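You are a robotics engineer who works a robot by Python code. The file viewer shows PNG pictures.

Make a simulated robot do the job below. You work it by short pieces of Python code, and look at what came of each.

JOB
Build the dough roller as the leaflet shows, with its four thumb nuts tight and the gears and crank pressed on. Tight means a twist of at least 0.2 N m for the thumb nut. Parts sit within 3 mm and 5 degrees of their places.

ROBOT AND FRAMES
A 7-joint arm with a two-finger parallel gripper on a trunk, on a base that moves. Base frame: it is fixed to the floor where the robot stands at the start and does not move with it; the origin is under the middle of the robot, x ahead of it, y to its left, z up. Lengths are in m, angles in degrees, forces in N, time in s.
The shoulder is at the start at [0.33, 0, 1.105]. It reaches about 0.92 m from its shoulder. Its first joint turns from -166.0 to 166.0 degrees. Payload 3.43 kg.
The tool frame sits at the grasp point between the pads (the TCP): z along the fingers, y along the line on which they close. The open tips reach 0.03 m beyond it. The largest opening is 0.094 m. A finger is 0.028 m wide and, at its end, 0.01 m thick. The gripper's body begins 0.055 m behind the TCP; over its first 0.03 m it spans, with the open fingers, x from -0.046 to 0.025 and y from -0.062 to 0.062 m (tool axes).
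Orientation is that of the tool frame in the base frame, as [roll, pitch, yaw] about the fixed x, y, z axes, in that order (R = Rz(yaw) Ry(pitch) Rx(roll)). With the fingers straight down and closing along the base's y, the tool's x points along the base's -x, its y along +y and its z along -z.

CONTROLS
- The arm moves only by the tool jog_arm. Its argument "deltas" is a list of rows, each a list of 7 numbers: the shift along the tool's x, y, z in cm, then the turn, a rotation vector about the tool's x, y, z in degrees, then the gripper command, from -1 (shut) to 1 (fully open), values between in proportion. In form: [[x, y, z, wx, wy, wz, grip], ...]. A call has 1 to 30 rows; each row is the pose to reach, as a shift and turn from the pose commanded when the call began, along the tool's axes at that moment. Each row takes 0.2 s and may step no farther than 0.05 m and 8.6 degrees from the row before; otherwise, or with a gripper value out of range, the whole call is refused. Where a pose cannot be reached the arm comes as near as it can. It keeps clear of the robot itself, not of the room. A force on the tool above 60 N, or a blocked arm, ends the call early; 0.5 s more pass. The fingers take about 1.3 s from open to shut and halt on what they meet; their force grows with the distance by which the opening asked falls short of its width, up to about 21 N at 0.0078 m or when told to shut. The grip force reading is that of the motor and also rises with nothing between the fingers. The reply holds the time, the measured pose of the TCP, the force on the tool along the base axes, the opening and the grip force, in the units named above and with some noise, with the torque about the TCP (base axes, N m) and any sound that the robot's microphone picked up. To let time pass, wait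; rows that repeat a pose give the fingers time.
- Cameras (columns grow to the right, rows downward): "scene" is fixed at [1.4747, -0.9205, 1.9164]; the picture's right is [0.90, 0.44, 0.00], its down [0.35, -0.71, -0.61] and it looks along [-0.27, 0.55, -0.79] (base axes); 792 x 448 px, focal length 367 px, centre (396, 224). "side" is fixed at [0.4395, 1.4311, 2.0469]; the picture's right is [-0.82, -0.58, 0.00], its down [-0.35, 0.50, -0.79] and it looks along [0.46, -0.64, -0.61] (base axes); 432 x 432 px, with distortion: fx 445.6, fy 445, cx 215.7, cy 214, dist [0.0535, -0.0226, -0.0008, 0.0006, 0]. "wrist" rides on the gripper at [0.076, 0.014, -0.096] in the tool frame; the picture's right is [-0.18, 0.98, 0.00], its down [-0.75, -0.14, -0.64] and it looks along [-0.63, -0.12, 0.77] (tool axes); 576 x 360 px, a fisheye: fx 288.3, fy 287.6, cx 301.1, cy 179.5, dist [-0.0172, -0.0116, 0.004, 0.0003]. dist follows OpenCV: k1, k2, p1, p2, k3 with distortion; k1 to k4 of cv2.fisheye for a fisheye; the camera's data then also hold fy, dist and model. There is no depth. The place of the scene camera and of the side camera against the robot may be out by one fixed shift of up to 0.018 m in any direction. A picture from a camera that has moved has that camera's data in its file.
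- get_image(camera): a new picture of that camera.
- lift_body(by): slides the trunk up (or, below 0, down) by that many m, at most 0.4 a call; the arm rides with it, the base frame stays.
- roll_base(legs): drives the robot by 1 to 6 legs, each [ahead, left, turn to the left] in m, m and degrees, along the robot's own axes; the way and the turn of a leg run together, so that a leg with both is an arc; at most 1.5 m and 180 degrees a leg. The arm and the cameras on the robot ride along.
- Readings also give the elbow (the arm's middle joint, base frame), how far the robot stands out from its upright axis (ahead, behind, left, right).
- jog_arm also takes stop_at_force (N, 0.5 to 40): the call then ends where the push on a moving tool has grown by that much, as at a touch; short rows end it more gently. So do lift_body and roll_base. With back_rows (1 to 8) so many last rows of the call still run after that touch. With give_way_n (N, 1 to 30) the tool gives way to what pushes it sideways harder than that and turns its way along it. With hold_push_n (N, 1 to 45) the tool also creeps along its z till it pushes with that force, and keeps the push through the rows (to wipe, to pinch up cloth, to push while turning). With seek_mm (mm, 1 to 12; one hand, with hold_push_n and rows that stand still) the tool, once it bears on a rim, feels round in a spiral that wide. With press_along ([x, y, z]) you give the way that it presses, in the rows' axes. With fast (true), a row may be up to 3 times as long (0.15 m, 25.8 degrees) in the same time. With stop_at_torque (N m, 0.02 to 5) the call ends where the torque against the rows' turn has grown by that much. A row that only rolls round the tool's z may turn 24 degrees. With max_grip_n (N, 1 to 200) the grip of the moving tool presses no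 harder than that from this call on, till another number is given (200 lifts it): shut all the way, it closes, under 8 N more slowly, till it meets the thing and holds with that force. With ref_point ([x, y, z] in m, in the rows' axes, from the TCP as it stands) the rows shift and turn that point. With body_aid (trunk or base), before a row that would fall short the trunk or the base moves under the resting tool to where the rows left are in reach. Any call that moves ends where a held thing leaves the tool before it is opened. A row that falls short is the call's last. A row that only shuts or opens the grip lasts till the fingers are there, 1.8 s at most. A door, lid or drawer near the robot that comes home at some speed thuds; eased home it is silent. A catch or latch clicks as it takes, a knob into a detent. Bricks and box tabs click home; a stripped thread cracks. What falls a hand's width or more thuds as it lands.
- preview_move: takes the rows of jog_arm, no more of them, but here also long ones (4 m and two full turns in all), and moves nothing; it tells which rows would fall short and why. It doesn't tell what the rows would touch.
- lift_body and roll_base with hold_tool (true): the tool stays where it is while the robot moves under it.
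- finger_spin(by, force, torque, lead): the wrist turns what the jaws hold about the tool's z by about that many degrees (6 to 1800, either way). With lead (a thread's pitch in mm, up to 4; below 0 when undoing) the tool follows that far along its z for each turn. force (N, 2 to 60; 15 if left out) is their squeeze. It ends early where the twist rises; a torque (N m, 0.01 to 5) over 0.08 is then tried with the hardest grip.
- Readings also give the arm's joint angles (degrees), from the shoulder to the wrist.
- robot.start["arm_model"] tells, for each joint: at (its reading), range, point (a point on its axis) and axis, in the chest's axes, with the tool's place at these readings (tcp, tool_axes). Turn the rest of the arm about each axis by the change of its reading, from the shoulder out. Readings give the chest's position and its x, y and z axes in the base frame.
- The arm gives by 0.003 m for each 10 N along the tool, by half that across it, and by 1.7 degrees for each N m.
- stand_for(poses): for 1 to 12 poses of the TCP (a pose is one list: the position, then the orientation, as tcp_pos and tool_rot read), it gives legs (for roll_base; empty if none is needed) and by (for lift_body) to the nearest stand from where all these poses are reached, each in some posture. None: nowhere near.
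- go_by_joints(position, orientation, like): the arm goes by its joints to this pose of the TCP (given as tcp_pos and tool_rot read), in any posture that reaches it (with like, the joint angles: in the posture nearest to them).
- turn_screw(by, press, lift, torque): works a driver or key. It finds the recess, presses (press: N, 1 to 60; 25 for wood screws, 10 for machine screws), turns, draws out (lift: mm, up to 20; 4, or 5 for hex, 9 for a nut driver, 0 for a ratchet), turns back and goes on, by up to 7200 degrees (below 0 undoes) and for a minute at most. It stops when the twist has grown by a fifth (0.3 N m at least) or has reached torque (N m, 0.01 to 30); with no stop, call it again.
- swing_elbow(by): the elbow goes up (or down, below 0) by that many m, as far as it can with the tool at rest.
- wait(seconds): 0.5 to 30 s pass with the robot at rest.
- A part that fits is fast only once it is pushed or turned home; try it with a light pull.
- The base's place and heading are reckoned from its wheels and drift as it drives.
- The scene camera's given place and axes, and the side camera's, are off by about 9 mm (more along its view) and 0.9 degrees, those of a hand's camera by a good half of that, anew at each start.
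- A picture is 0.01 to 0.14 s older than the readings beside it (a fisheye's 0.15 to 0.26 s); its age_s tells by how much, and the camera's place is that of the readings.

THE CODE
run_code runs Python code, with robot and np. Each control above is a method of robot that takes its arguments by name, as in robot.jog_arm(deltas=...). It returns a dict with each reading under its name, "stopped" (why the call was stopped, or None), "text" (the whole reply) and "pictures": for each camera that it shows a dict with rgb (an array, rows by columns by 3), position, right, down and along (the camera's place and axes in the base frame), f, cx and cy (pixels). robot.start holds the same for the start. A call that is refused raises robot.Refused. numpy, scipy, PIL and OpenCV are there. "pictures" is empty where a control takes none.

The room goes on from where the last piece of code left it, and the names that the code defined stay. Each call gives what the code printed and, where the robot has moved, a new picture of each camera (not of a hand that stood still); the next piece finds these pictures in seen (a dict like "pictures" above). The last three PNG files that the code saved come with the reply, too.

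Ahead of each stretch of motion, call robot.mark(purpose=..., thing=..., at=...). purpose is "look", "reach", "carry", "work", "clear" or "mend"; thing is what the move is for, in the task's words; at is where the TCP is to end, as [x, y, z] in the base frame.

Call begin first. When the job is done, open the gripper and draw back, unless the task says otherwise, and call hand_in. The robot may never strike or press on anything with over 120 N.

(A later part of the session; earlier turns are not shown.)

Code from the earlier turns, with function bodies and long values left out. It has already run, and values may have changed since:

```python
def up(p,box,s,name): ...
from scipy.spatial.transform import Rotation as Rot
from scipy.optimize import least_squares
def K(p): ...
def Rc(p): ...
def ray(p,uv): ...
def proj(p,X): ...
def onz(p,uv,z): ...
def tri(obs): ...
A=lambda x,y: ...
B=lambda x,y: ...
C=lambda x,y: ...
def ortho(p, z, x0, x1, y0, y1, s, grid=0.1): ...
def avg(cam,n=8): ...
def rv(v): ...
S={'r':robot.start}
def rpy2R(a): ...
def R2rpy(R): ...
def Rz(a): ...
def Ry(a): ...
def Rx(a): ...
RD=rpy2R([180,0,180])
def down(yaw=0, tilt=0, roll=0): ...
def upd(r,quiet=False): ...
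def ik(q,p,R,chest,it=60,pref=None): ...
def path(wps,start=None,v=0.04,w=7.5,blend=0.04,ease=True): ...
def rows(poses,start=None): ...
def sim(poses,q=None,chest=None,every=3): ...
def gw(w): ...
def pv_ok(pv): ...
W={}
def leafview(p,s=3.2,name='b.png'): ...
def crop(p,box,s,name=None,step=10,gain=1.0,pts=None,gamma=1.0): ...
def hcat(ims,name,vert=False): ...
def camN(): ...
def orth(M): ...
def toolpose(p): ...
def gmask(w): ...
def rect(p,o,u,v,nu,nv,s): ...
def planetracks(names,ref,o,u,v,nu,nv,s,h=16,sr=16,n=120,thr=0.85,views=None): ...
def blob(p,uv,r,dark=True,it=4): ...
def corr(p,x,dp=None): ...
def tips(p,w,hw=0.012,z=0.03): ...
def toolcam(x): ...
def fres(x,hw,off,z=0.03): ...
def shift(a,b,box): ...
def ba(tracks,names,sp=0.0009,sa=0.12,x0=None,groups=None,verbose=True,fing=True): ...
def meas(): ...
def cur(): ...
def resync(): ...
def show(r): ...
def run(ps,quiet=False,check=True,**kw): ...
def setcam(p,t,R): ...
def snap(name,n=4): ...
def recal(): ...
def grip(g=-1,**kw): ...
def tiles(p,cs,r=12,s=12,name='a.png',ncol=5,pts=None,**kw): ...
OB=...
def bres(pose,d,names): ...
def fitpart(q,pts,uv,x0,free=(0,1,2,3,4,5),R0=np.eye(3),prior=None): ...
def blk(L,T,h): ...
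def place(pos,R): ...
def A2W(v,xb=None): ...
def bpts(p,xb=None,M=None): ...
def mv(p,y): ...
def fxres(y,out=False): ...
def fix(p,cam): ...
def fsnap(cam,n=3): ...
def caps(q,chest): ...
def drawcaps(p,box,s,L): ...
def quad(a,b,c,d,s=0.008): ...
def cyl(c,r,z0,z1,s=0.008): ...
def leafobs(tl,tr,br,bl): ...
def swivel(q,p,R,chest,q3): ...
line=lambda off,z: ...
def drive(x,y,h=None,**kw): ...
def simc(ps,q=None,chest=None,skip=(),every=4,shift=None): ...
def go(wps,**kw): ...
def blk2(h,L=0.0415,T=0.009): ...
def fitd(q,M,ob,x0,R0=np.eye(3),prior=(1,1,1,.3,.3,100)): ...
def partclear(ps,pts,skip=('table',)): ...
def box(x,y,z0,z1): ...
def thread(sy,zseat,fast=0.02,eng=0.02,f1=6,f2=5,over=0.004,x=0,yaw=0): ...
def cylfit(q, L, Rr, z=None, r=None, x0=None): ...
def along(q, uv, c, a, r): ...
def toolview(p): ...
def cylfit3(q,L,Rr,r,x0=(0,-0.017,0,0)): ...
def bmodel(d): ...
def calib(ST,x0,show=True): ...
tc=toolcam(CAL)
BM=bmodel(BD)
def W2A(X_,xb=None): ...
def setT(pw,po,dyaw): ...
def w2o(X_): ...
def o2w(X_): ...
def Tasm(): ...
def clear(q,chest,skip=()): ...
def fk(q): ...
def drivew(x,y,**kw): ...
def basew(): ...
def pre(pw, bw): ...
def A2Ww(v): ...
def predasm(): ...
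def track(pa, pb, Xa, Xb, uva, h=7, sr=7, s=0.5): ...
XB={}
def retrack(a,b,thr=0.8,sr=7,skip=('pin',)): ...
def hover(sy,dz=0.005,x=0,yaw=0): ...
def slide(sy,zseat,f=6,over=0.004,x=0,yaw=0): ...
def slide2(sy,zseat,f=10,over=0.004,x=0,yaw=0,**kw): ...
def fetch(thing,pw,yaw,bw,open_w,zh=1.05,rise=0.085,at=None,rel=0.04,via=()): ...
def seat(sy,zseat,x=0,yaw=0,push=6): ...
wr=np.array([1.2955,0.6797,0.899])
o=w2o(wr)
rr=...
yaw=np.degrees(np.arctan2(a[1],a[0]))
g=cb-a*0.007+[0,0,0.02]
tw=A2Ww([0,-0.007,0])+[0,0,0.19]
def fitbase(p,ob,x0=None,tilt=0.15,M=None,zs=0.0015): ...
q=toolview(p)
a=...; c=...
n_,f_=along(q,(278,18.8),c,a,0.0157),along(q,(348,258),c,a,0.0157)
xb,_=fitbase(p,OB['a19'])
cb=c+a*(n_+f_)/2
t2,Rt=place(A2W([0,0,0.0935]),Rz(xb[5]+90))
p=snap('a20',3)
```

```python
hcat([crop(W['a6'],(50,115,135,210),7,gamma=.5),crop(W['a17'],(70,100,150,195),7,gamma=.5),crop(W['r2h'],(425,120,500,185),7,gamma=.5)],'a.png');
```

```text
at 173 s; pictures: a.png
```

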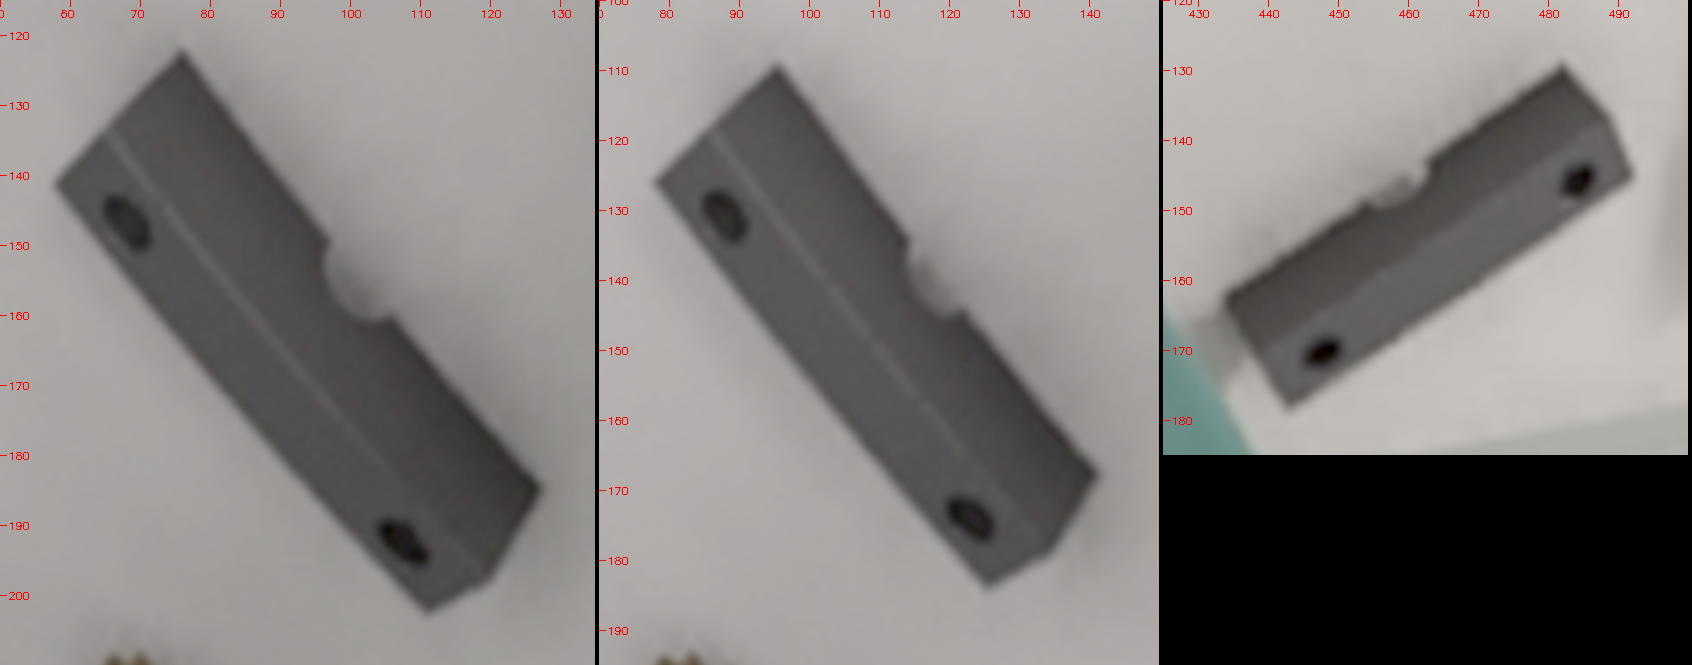

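```python
def capm(h,L=0.0415,T=0.009):
    M=blk2(h,L,T); M['bfl']=(L,T,-h); M['bfr']=(L,-T,-h); return M
ob=dict(hn=(88,131),hf=(122.8,174.2),nr=(77.6,126),nl=(86.2,117.8),fr=(125.5,184.6),fl=(134.3,179.3),bnl=(95.6,108.7),bfl=(141.5,167.8))
s=least_squares(lambda h:fitpart(W['a17'],[capm(*h)[k] for k in ob],list(ob.values()),[1.13,-0.69,0.882,0,0,15],prior=(1,1,1,.2,.2,100))[2],[0.018,0.0415],diff_step=1e-3); print(s.x)
HC=float(s.x[0])
xx,R=fitd(W['a17'],capm(HC),ob,[1.13,-0.69,0.882,0,0,15],prior=(1,1,1,.2,.2,100))
c1=A2Ww(W2A(xx[:3],XB['a16'])); y1=xx[5]-XB['a16'][5]+S['asm0'][5]; print('cap1 world',c1,y1)
ob=dict(hn=(484.3,145.7),hf=(447.7,170.3),nl=(492.3,145.2),fl=(442.8,178.8),bnr=(482.3,128.7),bfr=(433.3,162.5))
xx,R=fitd(W['r2h'],capm(HC),ob,[1.43,0.8,0.882,0,0,-45],prior=(1,1,0.003,.2,.2,100))
c2=(xx[:3]-[1.3411,0.6224,0])@Rz(-3.03)+[1.2955,0.6797,0]; y2=xx[5]+3.03; print('cap2 world',c2,y2)
S['vb']=1; show(S['r'])
for tg,yw,bs in[(c1,y1-90,[(0.42,-0.35)]),(c1,y1+90,[(0.42,-0.35)]),(c2,y2+90,[(0.55,0.6),(0.55,0.8),(0.5,0.9)])]:
  for b in bs:
    ch=w2o([b[0]+0.33,b[1],1.393])
    q,e=swivel([-40,70,100,80,-70,-80,0],w2o(tg)+[0,0,0.019],down(yw+S['T'][2]),ch,100); print(b,round(yw),q.round(),'%.3f'%e,clear(q,ch))
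```

```text
[0.019  0.0418]
fit [ 1.1245 -0.6841  0.8815 -0.004  -0.0365 14.9338] rms 0.23 [ 0.  -0.2  0.1 -0.1 -0.2  0.  -0.3  0.3 -0.6 -0.2  0.4 -0.1  0.3  0.1  0.1  0.1]
cap1 world [ 1.1528 -0.6452  0.8825] 17.700426431181373
fit [  1.4455   0.8126   0.8813   0.0049   0.0056 -55.9543] rms 0.22 [-0.2 -0.   0.1  0.1  0.2  0.3  0.3  0.1 -0.3 -0.1 -0.3 -0.3]
cap2 world [1.3897 0.8751 0.8813] -52.924262478320834
t=173.3 tcp [ 1.0847 -0.4183  0.9955] rot [-180.0, 0.1, -88.5] F [-0.6, -0.2, -2.3] T [-0.05, 0.02, -0.07] w 0.0312 gf 21.0 | stop: stopped in row 8: the force on the tool changed by as much as was asked; the commanded pose now lies on the row's line, as far along as the tool got
   q [-64.1, 58.8, 100.9, 113.9, -57.3, -93.5, -147.3] elbow [0.9279, -0.1278, 1.2012] base [0.4066, -0.3571, -4.0] chest z 1.399
   >> stops so far: 1
   >> stopped in row 8: the force on the tool changed by as much as was asked; the commanded pose now lies on the row's line, as far along as the tool got
(0.42, -0.35) -72 [ -9.  62. 100.  72. -66. -73.   2.] 0.000 [(0.088, 'body', 'table'), (0.091, 'box', 'table'), (0.093, 'cam', 'rods')]
(0.42, -0.35) 108 [  -8.   63.  100.   68.  -69.  -72. -172.] 0.020 [(0.083, 'body', 'table'), (0.086, 'box', 'table'), (0.097, 'fore', 'rods')]
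(0.55, 0.6) 37 [-59.  67. 100.  47. -78. -67. -31.] 0.000 [(0.016, 'box', 'wall'), (0.017, 'wrist', 'wall'), (0.02, 'body', 'wall')]
(0.55, 0.8) 37 [-51.  63. 100.  68. -68. -72. -61.] 0.000 [(-0.013, 'wrist', 'wall'), (-0.007, 'fore', 'wall'), (0.016, 'box', 'wall')]
(0.5, 0.9) 37 [-32.  66. 100.  54. -75. -68. -65.] 0.000 [(-0.017, 'wrist', 'wall'), (-0.011, 'fore', 'wall'), (0.016, 'box', 'wall')]
at 173 s; pictures: none, as the robot has not moved
```

```python
t,R=cur(); o=w2o(c1); T2=S['T'][2]
for yw in(y1+90,y1-90):
    ps=path([(t+[0,0,0.07],None,None),(o+[0,0.03,0.15],down(yw+T2),1),(o+[0,0,0.019],down(yw+T2),1)],v=0.045,w=8.3,blend=0.02)
    print(len(ps),robot.preview_move(deltas=rows(ps[:30]))['text']); q=simc(ps,every=20)
```

```text
12 every row is in reach
0 [ 1.085 -0.419  1.018] [ -64.   60.   99.  116.  -59.  -96. -148.] e0.000 [ 0.93 -0.13  1.21] (0.07, 'upper', 'bracket')
11 [ 1.113 -0.696  0.901] [ -11.   41.   73.   78.  -39.  -91. -167.] e0.000 [ 0.99 -0.39  1.13] (0.043, 'fore', 'rods')
worst (0.043, 'fore', 'rods')
26 every row is in reach
0 [ 1.085 -0.419  1.02 ] [ -64.   60.   99.  116.  -60.  -96. -149.] e0.000 [ 0.93 -0.13  1.21] (0.07, 'upper', 'bracket')
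20 [ 1.111 -0.652  1.034] [-18.  78. 103.  94. -77. -78. -17.] e0.000 [ 1.1  -0.33  1.31] (0.104, 'upper', 'bracket')
25 [ 1.113 -0.696  0.901] [ -8.  65. 106.  74. -69. -69.  -2.] e0.000 [ 1.07 -0.39  1.24] (0.088, 'body', 'table')
worst (0.055, 'upper', 'bracket')
at 173 s; pictures: scene, wrist, side
```

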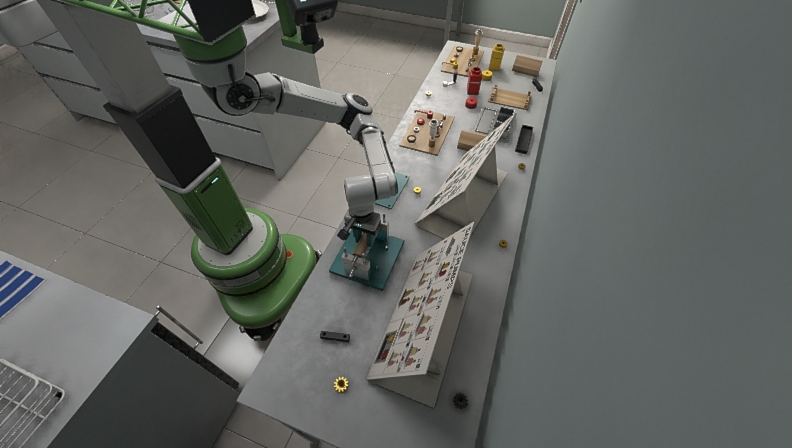

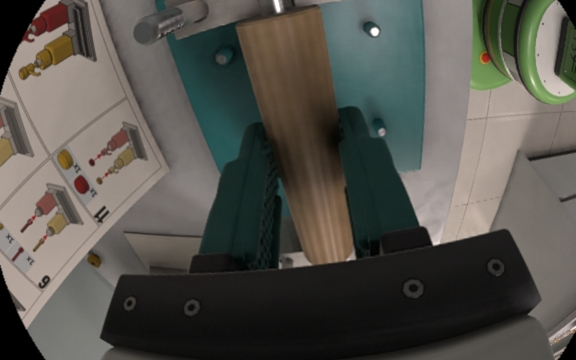

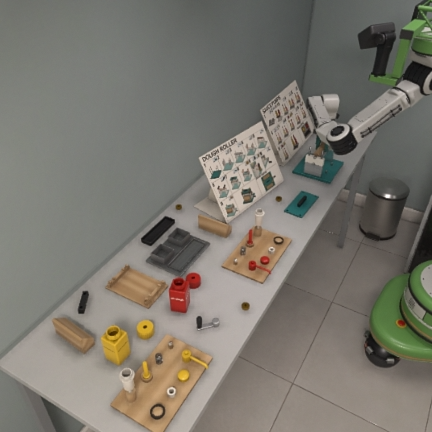

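```python
S['vb']=0
robot.mark(purpose='clear',thing='wooden roller',at=list(t+[0,0,0.07]))
grip(gw(0.046),quiet=True)
robot.mark(purpose='reach',thing='first black cap',at=list(o+[0,0,0.017]))
go([(t+[0,0,0.07],None,None),(o+[-0.01,0.06,0.175],down(-35),gw(0.085)),(o+[0,0,0.09],down(y1-90+T2),1)],v=0.045,w=8.3,blend=0.02,hold=2)
p=snap('c1h',6)
crop(p,(220,55,390,140),7,'a.png',gamma=.5);
```

```text
Traceback (most recent call last):
  File "code72", line 6, in <module>
    go([(t+[0,0,0.07],None,None),(o+[-0.01,0.06,0.175],down(-35),gw(0.085)),(o+[0,0,0.09],down(y1-90+T2),1)],v=0.045,w=8.3,blend=0.02,hold=2)
    ~~^^^^^^^^^^^^^^^^^^^^^^^^^^^^^^^^^^^^^^^^^^^^^^^^^^^^^^^^^^^^^^^^^^^^^^^^^^^^^^^^^^^^^^^^^^^^^^^^^^^^^^^^^^^^^^^^^^^^^^^^^^^^^^^^^^^^^^^
  File "code35", line 14, in go
    r=_go(wps,**kw)
  File "code19", line 30, in go
    return run(ps,**kw)
  File "code19", line 22, in run
    r=robot.jog_arm(deltas=rw,**kw); S['g']=ch[-1][2]; upd(r,quiet)
Refused: row 18 steps farther than a row can; nothing moved
at 175 s; pictures: scene, wrist, side
```

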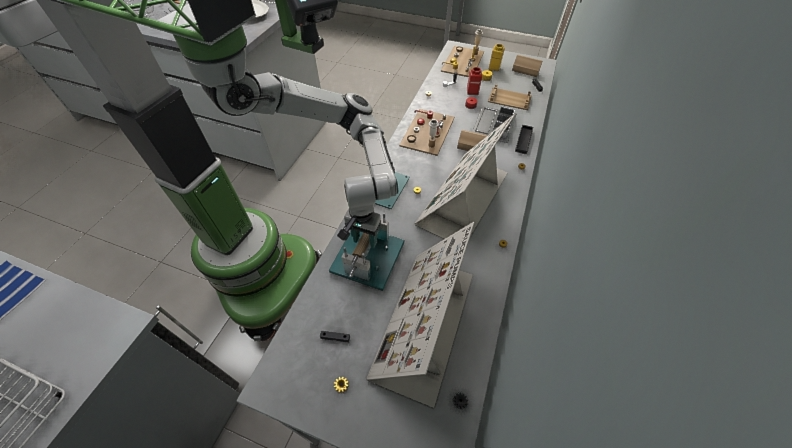

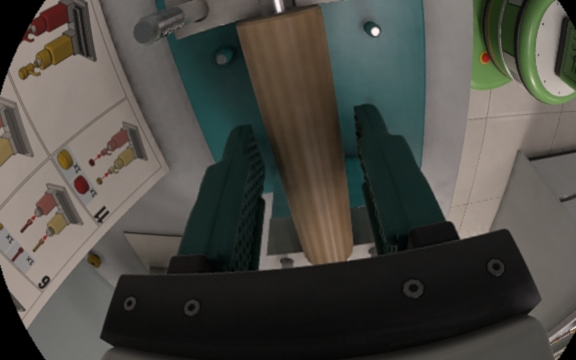

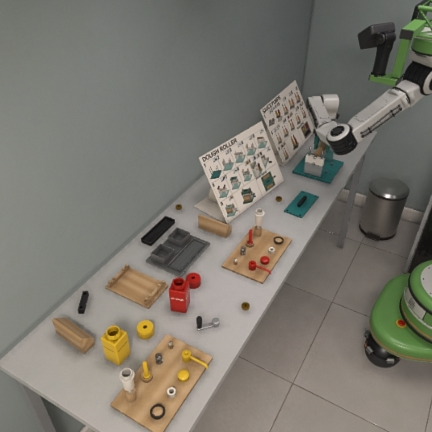

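```python
_path=path
def path(wps,start=None,v=0.04,w=7.5,**kw):
    for k in range(12):
        ps=_path(wps,start=start,v=v,w=w,**kw); p0,R0=start[:2] if start else cur(); al=[(p0,R0,0)]+ps
        d=max(np.linalg.norm(b[0]-a[0]) for a,b in zip(al,al[1:])); an=max(np.degrees(np.linalg.norm(Rot.from_matrix(b[1]@a[1].T).as_rotvec())) for a,b in zip(al,al[1:]))
        if d<0.0495 and an<8.5: return ps
        if d>=0.0495: v*=0.96
        if an>=8.5: w*=0.96
    return ps
go([(t+[0,0,0.07],None,None),(o+[-0.01,0.06,0.175],down(-35),gw(0.085)),(o+[0,0,0.09],down(y1-90+T2),1)],v=0.045,w=8.3,blend=0.02,hold=2)
p=snap('c1h',6)
crop(p,(220,55,390,140),7,'a.png',gamma=.5);
```

```text
t=180.0 tcp [ 1.1136 -0.6963  0.9712] rot [-179.7, -0.2, 104.7] F [-0.1, -0.2, 0.4] T [0.0, 0.0, 0.0] w 0.0923 gf 0.0 | stop: None
   >> mean force: [-0.45, -0.5, -0.45]
   >> stops so far: 1
   meas-cmd mm [ 1.  -0.7 -0.6] deg [0.09 0.34 0.25]
at 180 s; pictures: scene, wrist, side, a.png
```

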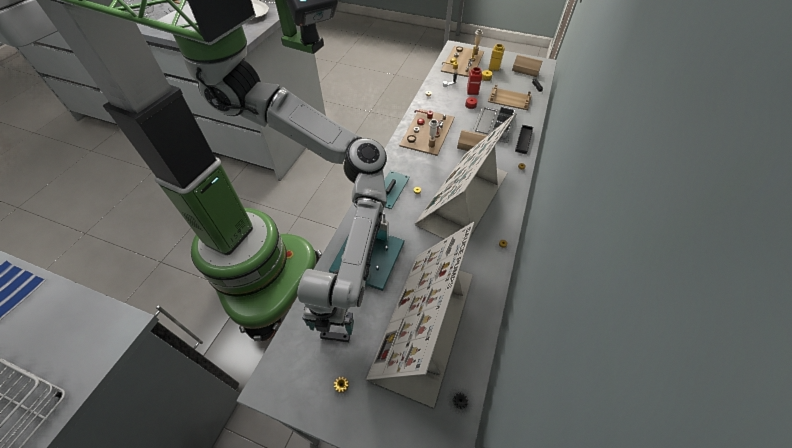

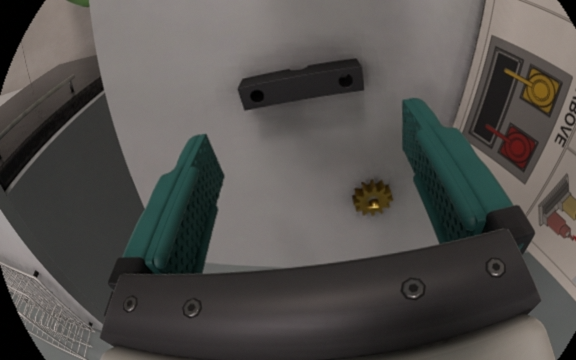

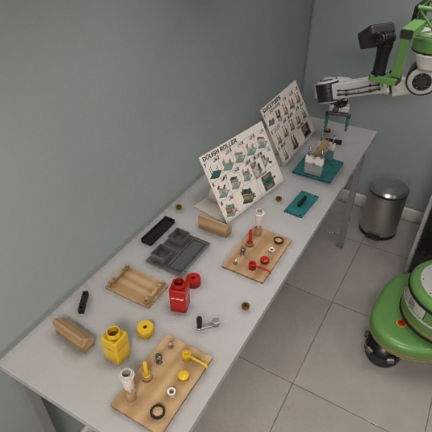

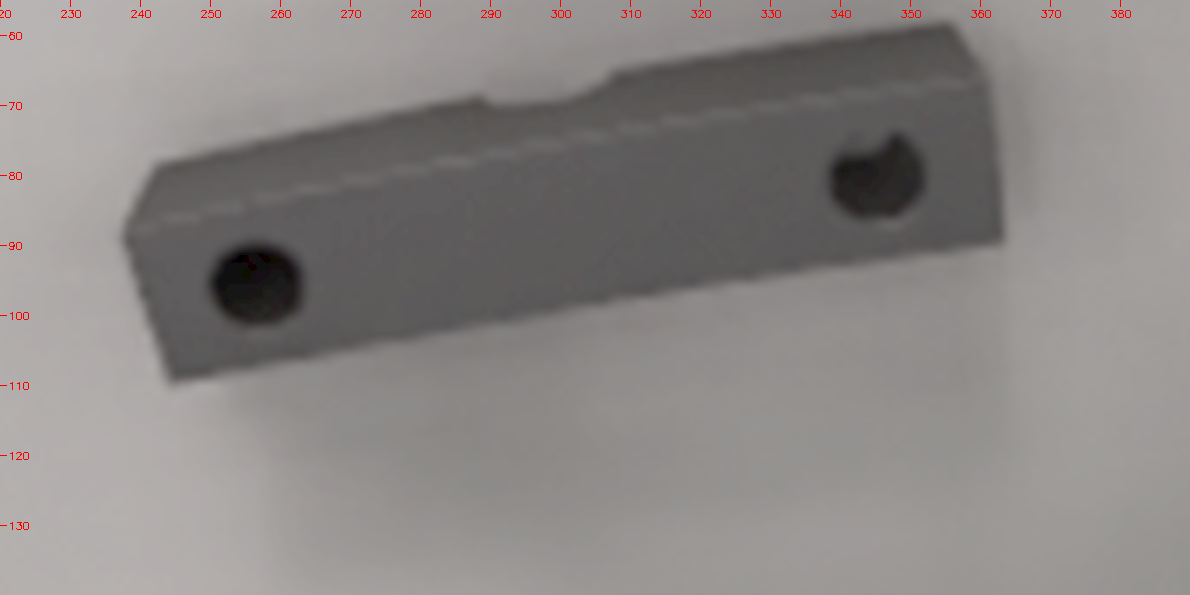

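```python
ob=dict(hn=(256.6,95.5),hf=(345.2,80),nl=(237.2,88),nr=(244,110),fl=(361,65.8),fr=(363.6,89.7),bnl=(242,78.3),bfl=(355.8,57.8))
xx,R=fitd(p,capm(HC),ob,list(o)+[0,0,14.4],prior=(1,1,0.004,.15,.15,100))
g=xx[:3]+[0,0,0.017]; Rg=down(xx[5]-90)
go([(g+[0,0,0.035],Rg,None),(g,Rg,None)],v=0.025,blend=0.02); grip(-1)
S['held']=(np.array([0,0,0.017+HC]),RD@Rz(90))
robot.mark(purpose='carry',thing='first black cap',at=list(A2W([0,-0.08,0.0935+0.036])))
t1,Rt=place(A2W([0,-0.08,0.1355])+[0,0,0.012],Rz(S['asm'][5]))
go([(g+[0,0.02,0.15],None,None),(t1+[0,-0.04,0.012],Rt,None),(t1,Rt,None)],v=0.04,blend=0.05,hold=2)
p=snap('a21',6)
crop(p,(190,0,430,190),6.5,'a.png',gamma=.6,pts=list(bpts(p).values()));
```

```text
fit [ 1.1101 -0.6937  0.8811 -0.0186 -0.0117 14.2962] rms 0.27 [ 0.2  0.2  0.1  0.2 -0.2 -0.5  0.4  0.5 -0.1 -0.3 -0.2  0.4 -0.1 -0.3 -0.1 -0.2]
t=181.4 tcp [ 1.1116 -0.6942  0.897 ] rot [-179.7, -0.1, 104.8] F [0.2, 0.0, -0.1] T [-0.02, 0.0, -0.02] w 0.0923 gf 0.0 | stop: None
   >> stops so far: 1
   meas-cmd mm [ 1.  -0.4 -1. ] deg [0.02 0.31 0.48]
t=182.8 tcp [ 1.1114 -0.6939  0.8985] rot [-179.9, 0.0, 104.4] F [0.1, 0.2, 0.3] T [0.01, 0.0, -0.01] w 0.0828 gf 20.6 | stop: None
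   >> mean force: [0.03, -0.04, 0.12]
   >> stops so far: 1
   meas-cmd mm [ 1.1 -0.5  0.4] deg [-0.01  0.17  0.04]
t=185.9 tcp [ 1.0879 -0.4908  1.0633] rot [180.0, 0.1, 92.0] F [1.4, -0.2, 0.1] T [-0.02, -0.01, 0.0] w 0.0828 gf 20.8 | stop: None
   >> mean force: [-0.1, -0.07, -0.34]
   >> stops so far: 1
   meas-cmd mm [ 0.7  0.3 -0.7] deg [-0.09 -0.02  0.32]
at 186 s; pictures: scene, wrist, side, a.png
```

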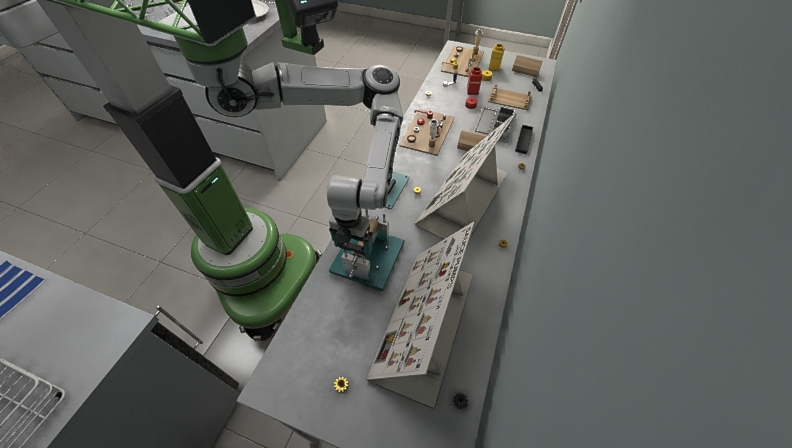

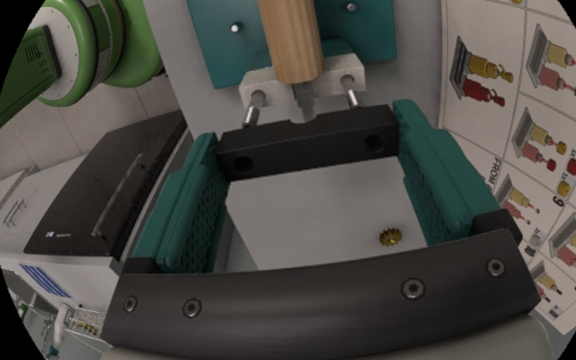

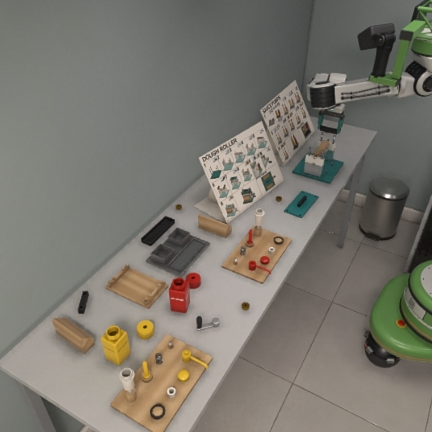

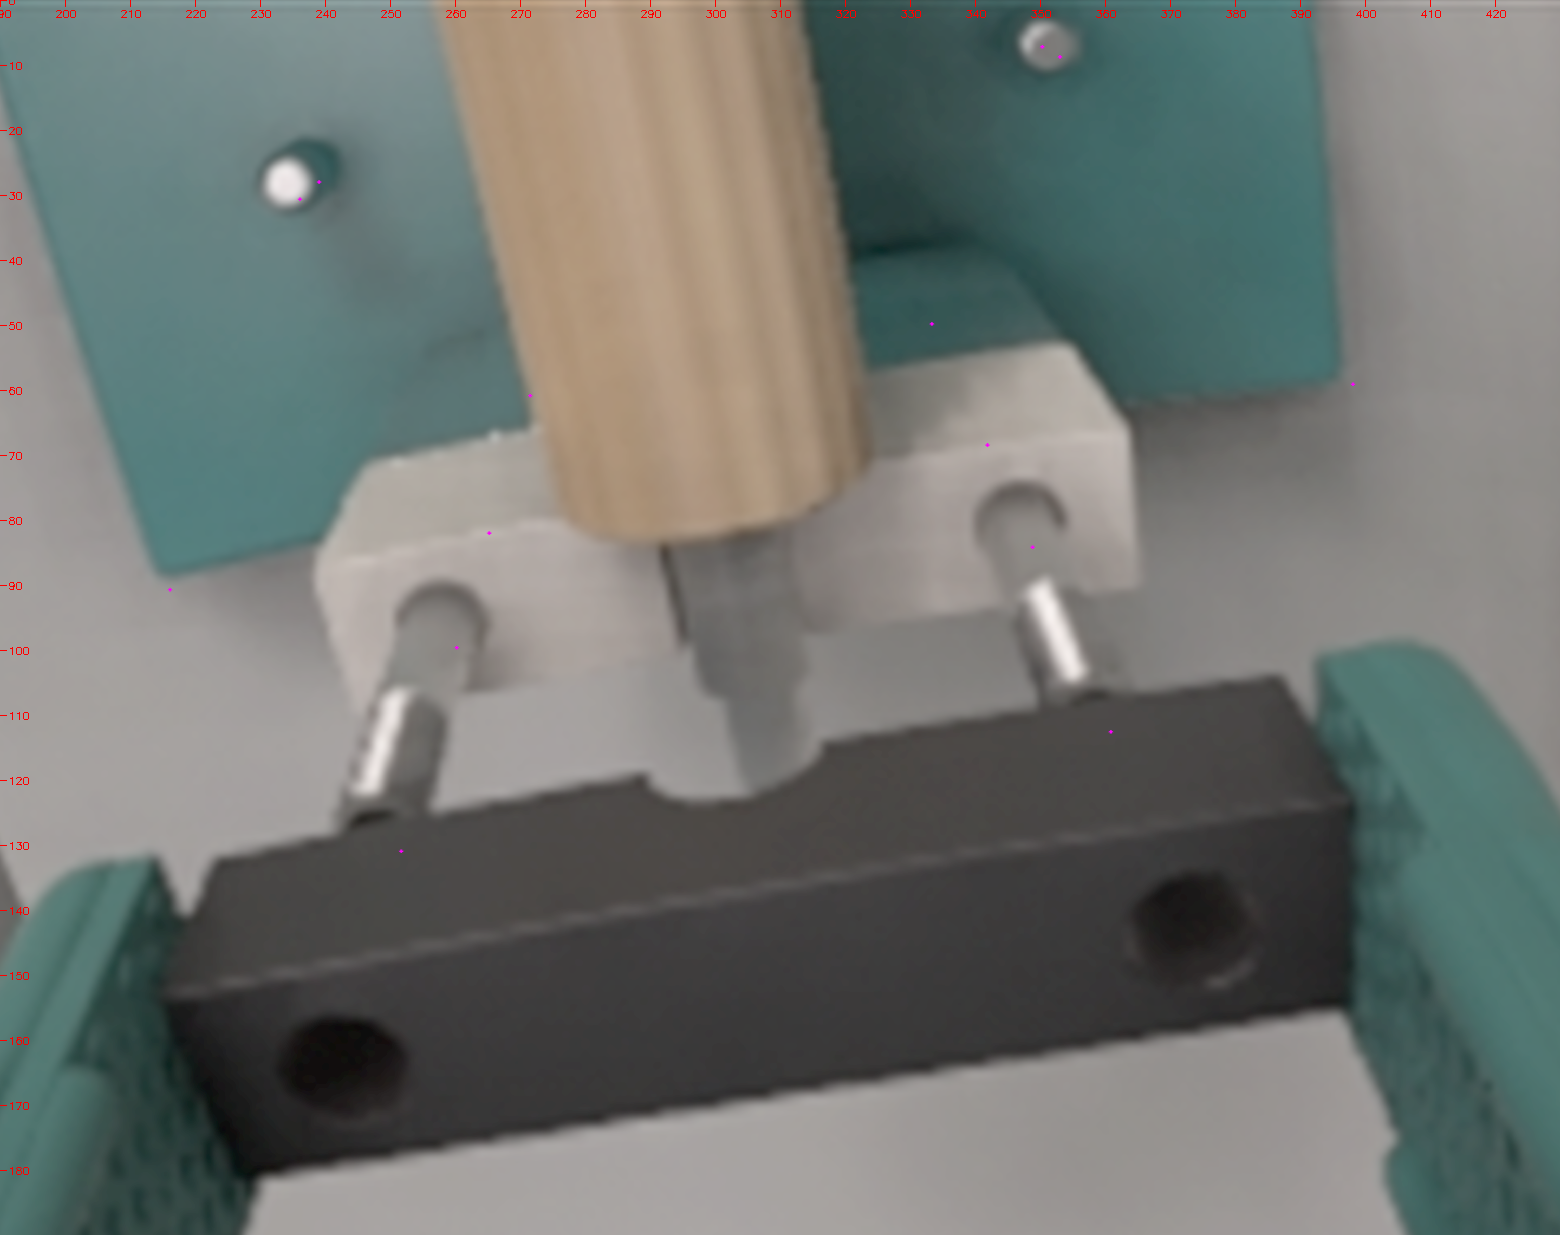

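```python
OB['a21']=dict(cornr=(214.2,88.7),corfr=(396.2,57.2),ptopnr=(234.2,28),ptopfr=(351.2,6.8),h2nr=(257.8,96),h2fr=(346.8,80.5))
xb,_=fitbase(p,OB['a21']); S['asm']=xb; XB['a21']=xb; Tasm()
xx,Rh=fitd(tc,capm(HC),dict(hn=(242.6,163.7),hf=(373.6,142.7),nl=(214.8,153),fl=(398.3,123),nr=(228,181.6),bnl=(223,132),bfl=(387.3,103.8)),[0,0,0.017,0,0,0],R0=RD@Rz(90),prior=(1,1,1,.3,.3,2))
S['held']=(xx[:3]+Rh@[0,0,-HC],Rh)
dz=seat(-0.08,0.0935,push=5)
p=snap('a22',3)
```

```text
base [ 1.0841 -0.4092  0.8792 -0.1578  0.1671  1.366 ] rms 0.17 max 0.31
fit [ 0.0002  0.0002  0.0172 -0.2495  0.035  -0.1153] rms 0.41 [ 1.   0.3  0.   0.6 -0.4 -0.2 -0.2 -0.4 -0.5  0.4  0.1 -0.5 -0.2 -0.1]
t=189.2 tcp [ 1.0861 -0.4886  1.01  ] rot [-179.8, 0.1, 91.4] F [-0.4, -0.1, 0.9] T [0.03, 0.08, -0.03] w 0.0828 gf 20.8 | stop: stopped in row 14: the force on the tool changed by as much as was asked; the commanded pose now lies on the row's line, as far along as the tool got
   >> stops so far: 1
   >> stopped in row 14: the force on the tool changed by as much as was asked; the commanded pose now lies on the row's line, as far along as the tool got
   meas-cmd mm [0.2 0.2 5.1] deg [-0.09 -0.04  0.14]
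   (resynced)
from seat mm [0.2 0.2 1.1]
at 189 s; pictures: scene, wrist, side
```

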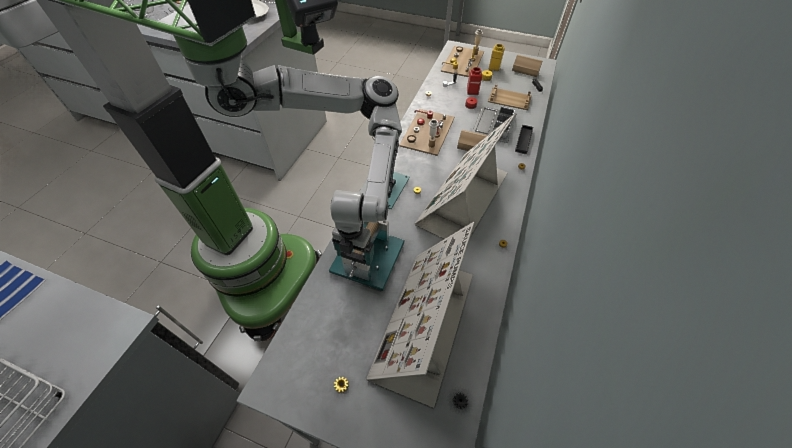

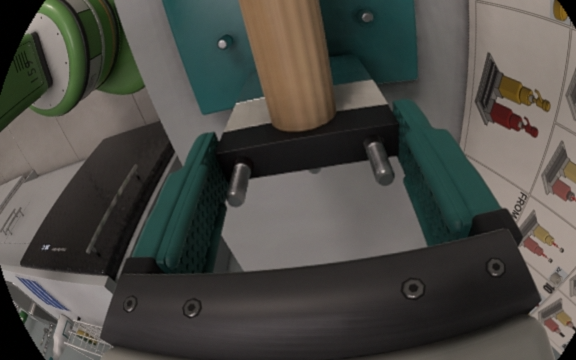

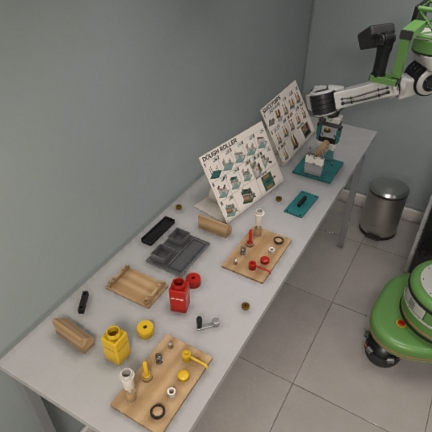

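```python
S['last']='first black cap'
fetch('second black cap',c2+[-0.07,-0.03,0],y2+90,(0.56,0.55),0.094,zh=1.07,rise=0.065,rel=0.094)
p=snap('c2h',6)
crop(p,(230,70,390,190),7,'a.png',gamma=.5,pts=proj(p,w2o(c2)));
```

```text
t=194.3 tcp [ 1.1822 -0.1099  1.0694] rot [-179.9, -0.1, -146.3] F [-0.5, -0.5, 0.7] T [-0.03, -0.01, -0.01] w 0.094 gf 0.1 | stop: None
   >> stops so far: 1
   meas-cmd mm [-0.6 -0.8 -0.6] deg [-0.21 -0.03  0.07]
t=200.1 tcp [1.3761 0.7771 1.0695] rot [-179.8, 0.0, -147.3] F [0.0, 0.0, 0.1] T [0.0, -0.01, -0.03] w 0.094 gf 0.0 | stop: None
   >> stops so far: 1
at 201 s; pictures: scene, wrist, side, a.png
```

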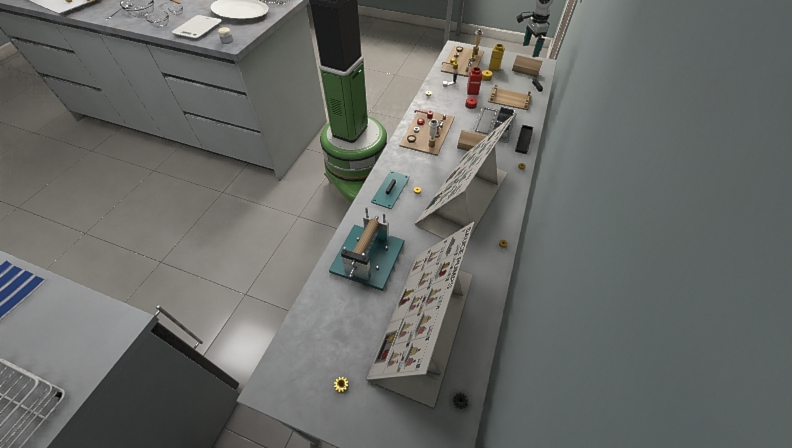

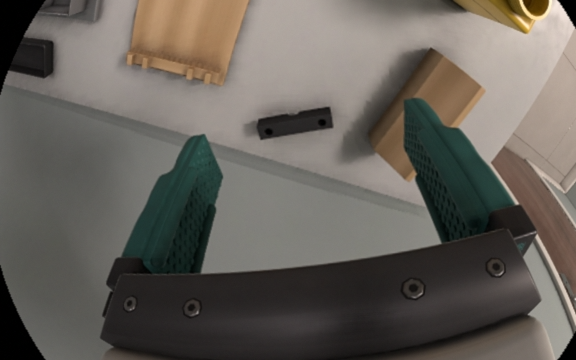

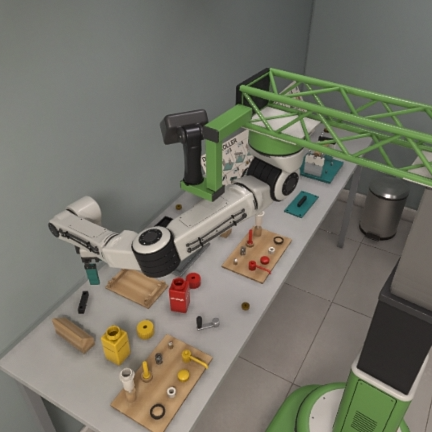

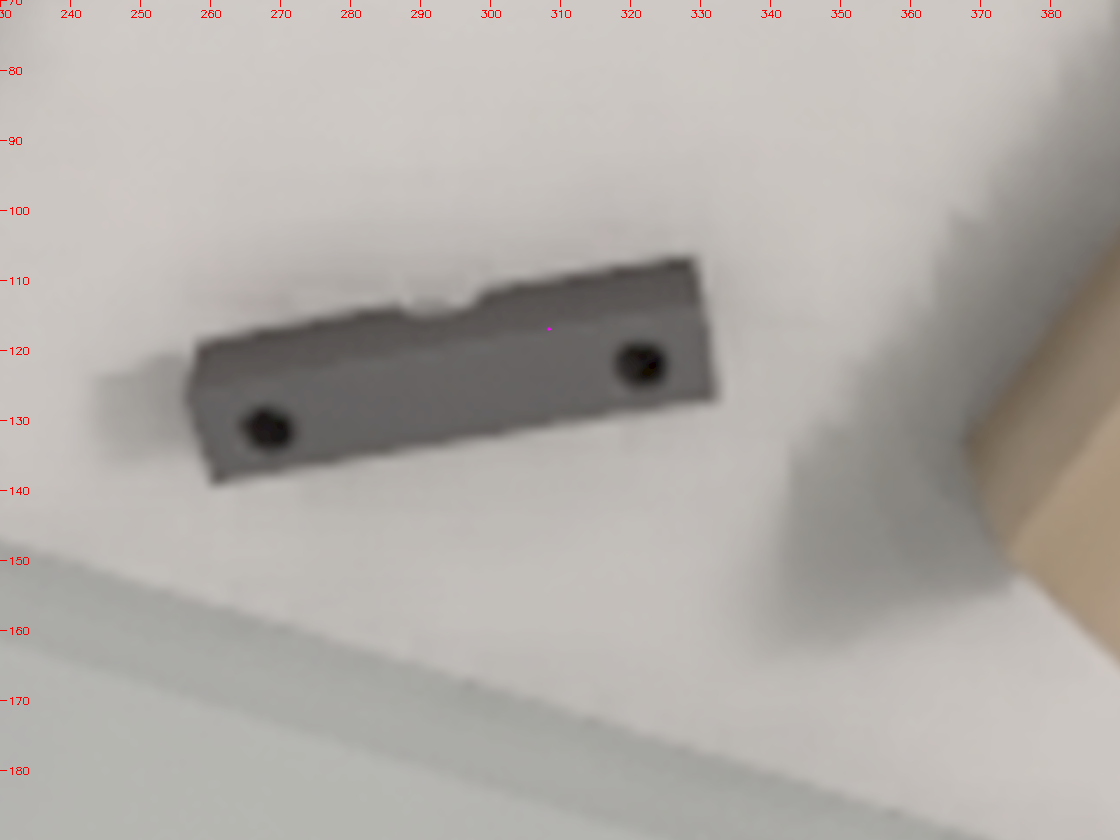

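```python
ob=dict(hn=(268.3,131),hf=(321.6,121.8),nr=(260,139.5),fr=(332.6,127),nl=(256.3,125.5),bnl=(257.8,118.3),bfl=(329.3,106.3))
o=w2o(c2); xx,R=fitd(p,capm(HC),ob,list(o)+[0,0,123],prior=(1,1,0.002,.15,.15,100))
setT(c2,xx[:3],xx[5]-180-y2); print(S['T'],basew())
print('edge',o2w(onz(p,[(230,147),(300,168),(370,189.5)],0.863)))
g=xx[:3]+[0,0,0.017]; Rg=down(xx[5]-90)
ps=path([(g+[-0.004,0,0.07],Rg,None),(g,Rg,None)],v=0.03,blend=0.03); simc(ps,every=2); print(robot.preview_move(deltas=rows(ps))['text'],S['r']['joint angles'])
```

```text
fit [  1.457    0.7996   0.8808  -0.0495  -0.0107 122.4173] rms 0.30 [-0.2 -0.1 -0.2  0.2  0.3 -0.2  0.2  0.4 -0.2  0.4  0.3 -0.3 -0.1 -0.5]
(array([1.3897, 0.8751, 0.8813]), array([1.457 , 0.7996, 0.8808]), np.float64(-4.658429020170253)) [0.5568 0.5485 0.    ]
edge [[1.4601 0.8193 0.863 ]
 [1.4517 0.9128 0.863 ]
 [1.4421 1.0184 0.863 ]]
0 [1.386 0.78  1.057] [-78.  80.  99.  79. -82. -79. -40.] e0.000 [1.07 0.85 1.33] (0.009, 'upper', 'bracket')
2 [1.422 0.79  1.009] [-72.  75.  99.  66. -80. -76. -34.] e0.000 [1.1  0.82 1.3 ] (0.024, 'upper', 'bracket')
4 [1.451 0.799 0.96 ] [-64.  71.  97.  50. -79. -72. -26.] e0.000 [1.14 0.79 1.27] (0.022, 'box', 'wall')
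6 [1.456 0.8   0.908] [-59.  66.  95.  39. -78. -68. -20.] e0.000 [1.15 0.76 1.24] (0.016, 'wrist', 'wall')
7 [1.457 0.8   0.898] [-58.  65.  94.  36. -78. -67. -19.] e0.000 [1.16 0.76 1.24] (0.016, 'box', 'wall')
worst (0.009, 'upper', 'bracket')
every row is in reach [-79.7, 81.3, 98.9, 82.5, -82.5, -80.0, -41.6]
at 201 s; pictures: scene, wrist, side
```

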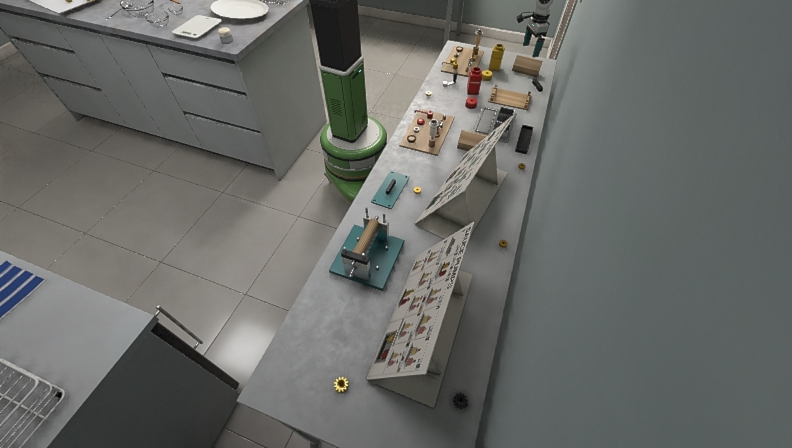

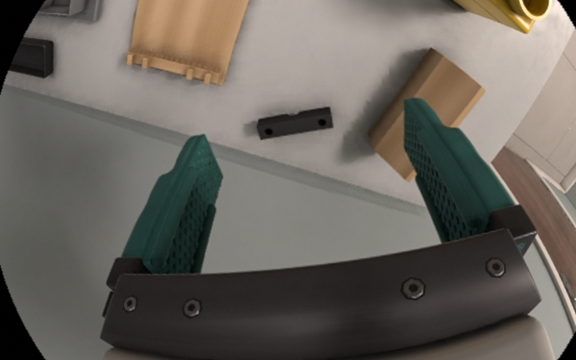

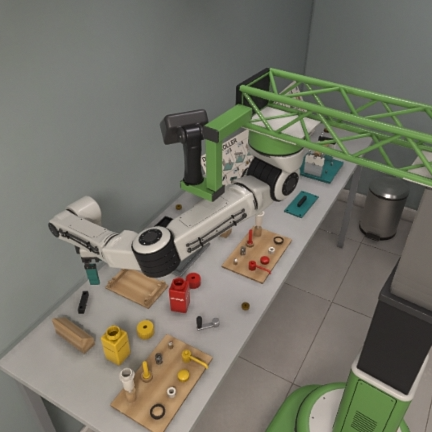

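```python
run(ps); grip(-1)
S['held']=(np.array([0,0,0.017+HC]),RD@Rz(90))
robot.mark(purpose='carry',thing='second black cap',at=list(w2o(A2Ww([0,0.08,0.0935+0.036]))))
tw=A2Ww([0,0.08,0.1355])+[0,0,0.018+0.036]
go([(g+[-0.03,0,0.12],None,None),(pre(tw,(0.42,-0.29)),down(94.9+S['T'][2]),None)],v=0.045,w=8,blend=0.06)
drivew(0.42,-0.29)
r=upd(robot.wait(seconds=0.5),True)
p=snap('a23',6); predasm()
crop(p,(190,0,430,190),6.5,'a.png',gamma=.6,pts=list(bpts(p).values()));
```

```text
t=202.7 tcp [1.4555 0.7996 0.8974] rot [179.9, -0.2, -147.5] F [-0.3, 0.4, -0.5] T [-0.02, -0.01, -0.01] w 0.094 gf 0.1 | stop: None
   >> stops so far: 1
   meas-cmd mm [-1.  -0.6 -0.5] deg [0.03 0.18 0.03]
t=204.1 tcp [1.4559 0.7998 0.8976] rot [179.7, -0.2, -147.6] F [0.3, 0.0, 0.1] T [0.0, 0.0, 0.03] w 0.0829 gf 21.0 | stop: None
   >> mean force: [0.03, -0.1, -0.01]
   >> stops so far: 1
   meas-cmd mm [-0.6 -0.4 -0.3] deg [ 0.13  0.28 -0.05]
t=207.1 tcp [1.2802 0.4922 1.0705] rot [179.9, 0.1, -90.0] F [0.3, 0.2, -0.8] T [-0.01, 0.02, 0.01] w 0.0829 gf 21.4 | stop: None
   >> stops so far: 1
   meas-cmd mm [-0.5 -1.2  1.1] deg [ 0.16  0.14 -0.18]
t=212.3 tcp [ 1.0776 -0.3425  1.0704] rot [179.9, 0.1, -90.4] F [0.2, 0.9, -0.7] T [0.02, 0.0, -0.01] w 0.0829 gf 20.8 | stop: None
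   >> stops so far: 1
at 213 s; pictures: scene, wrist, side, a.png
```

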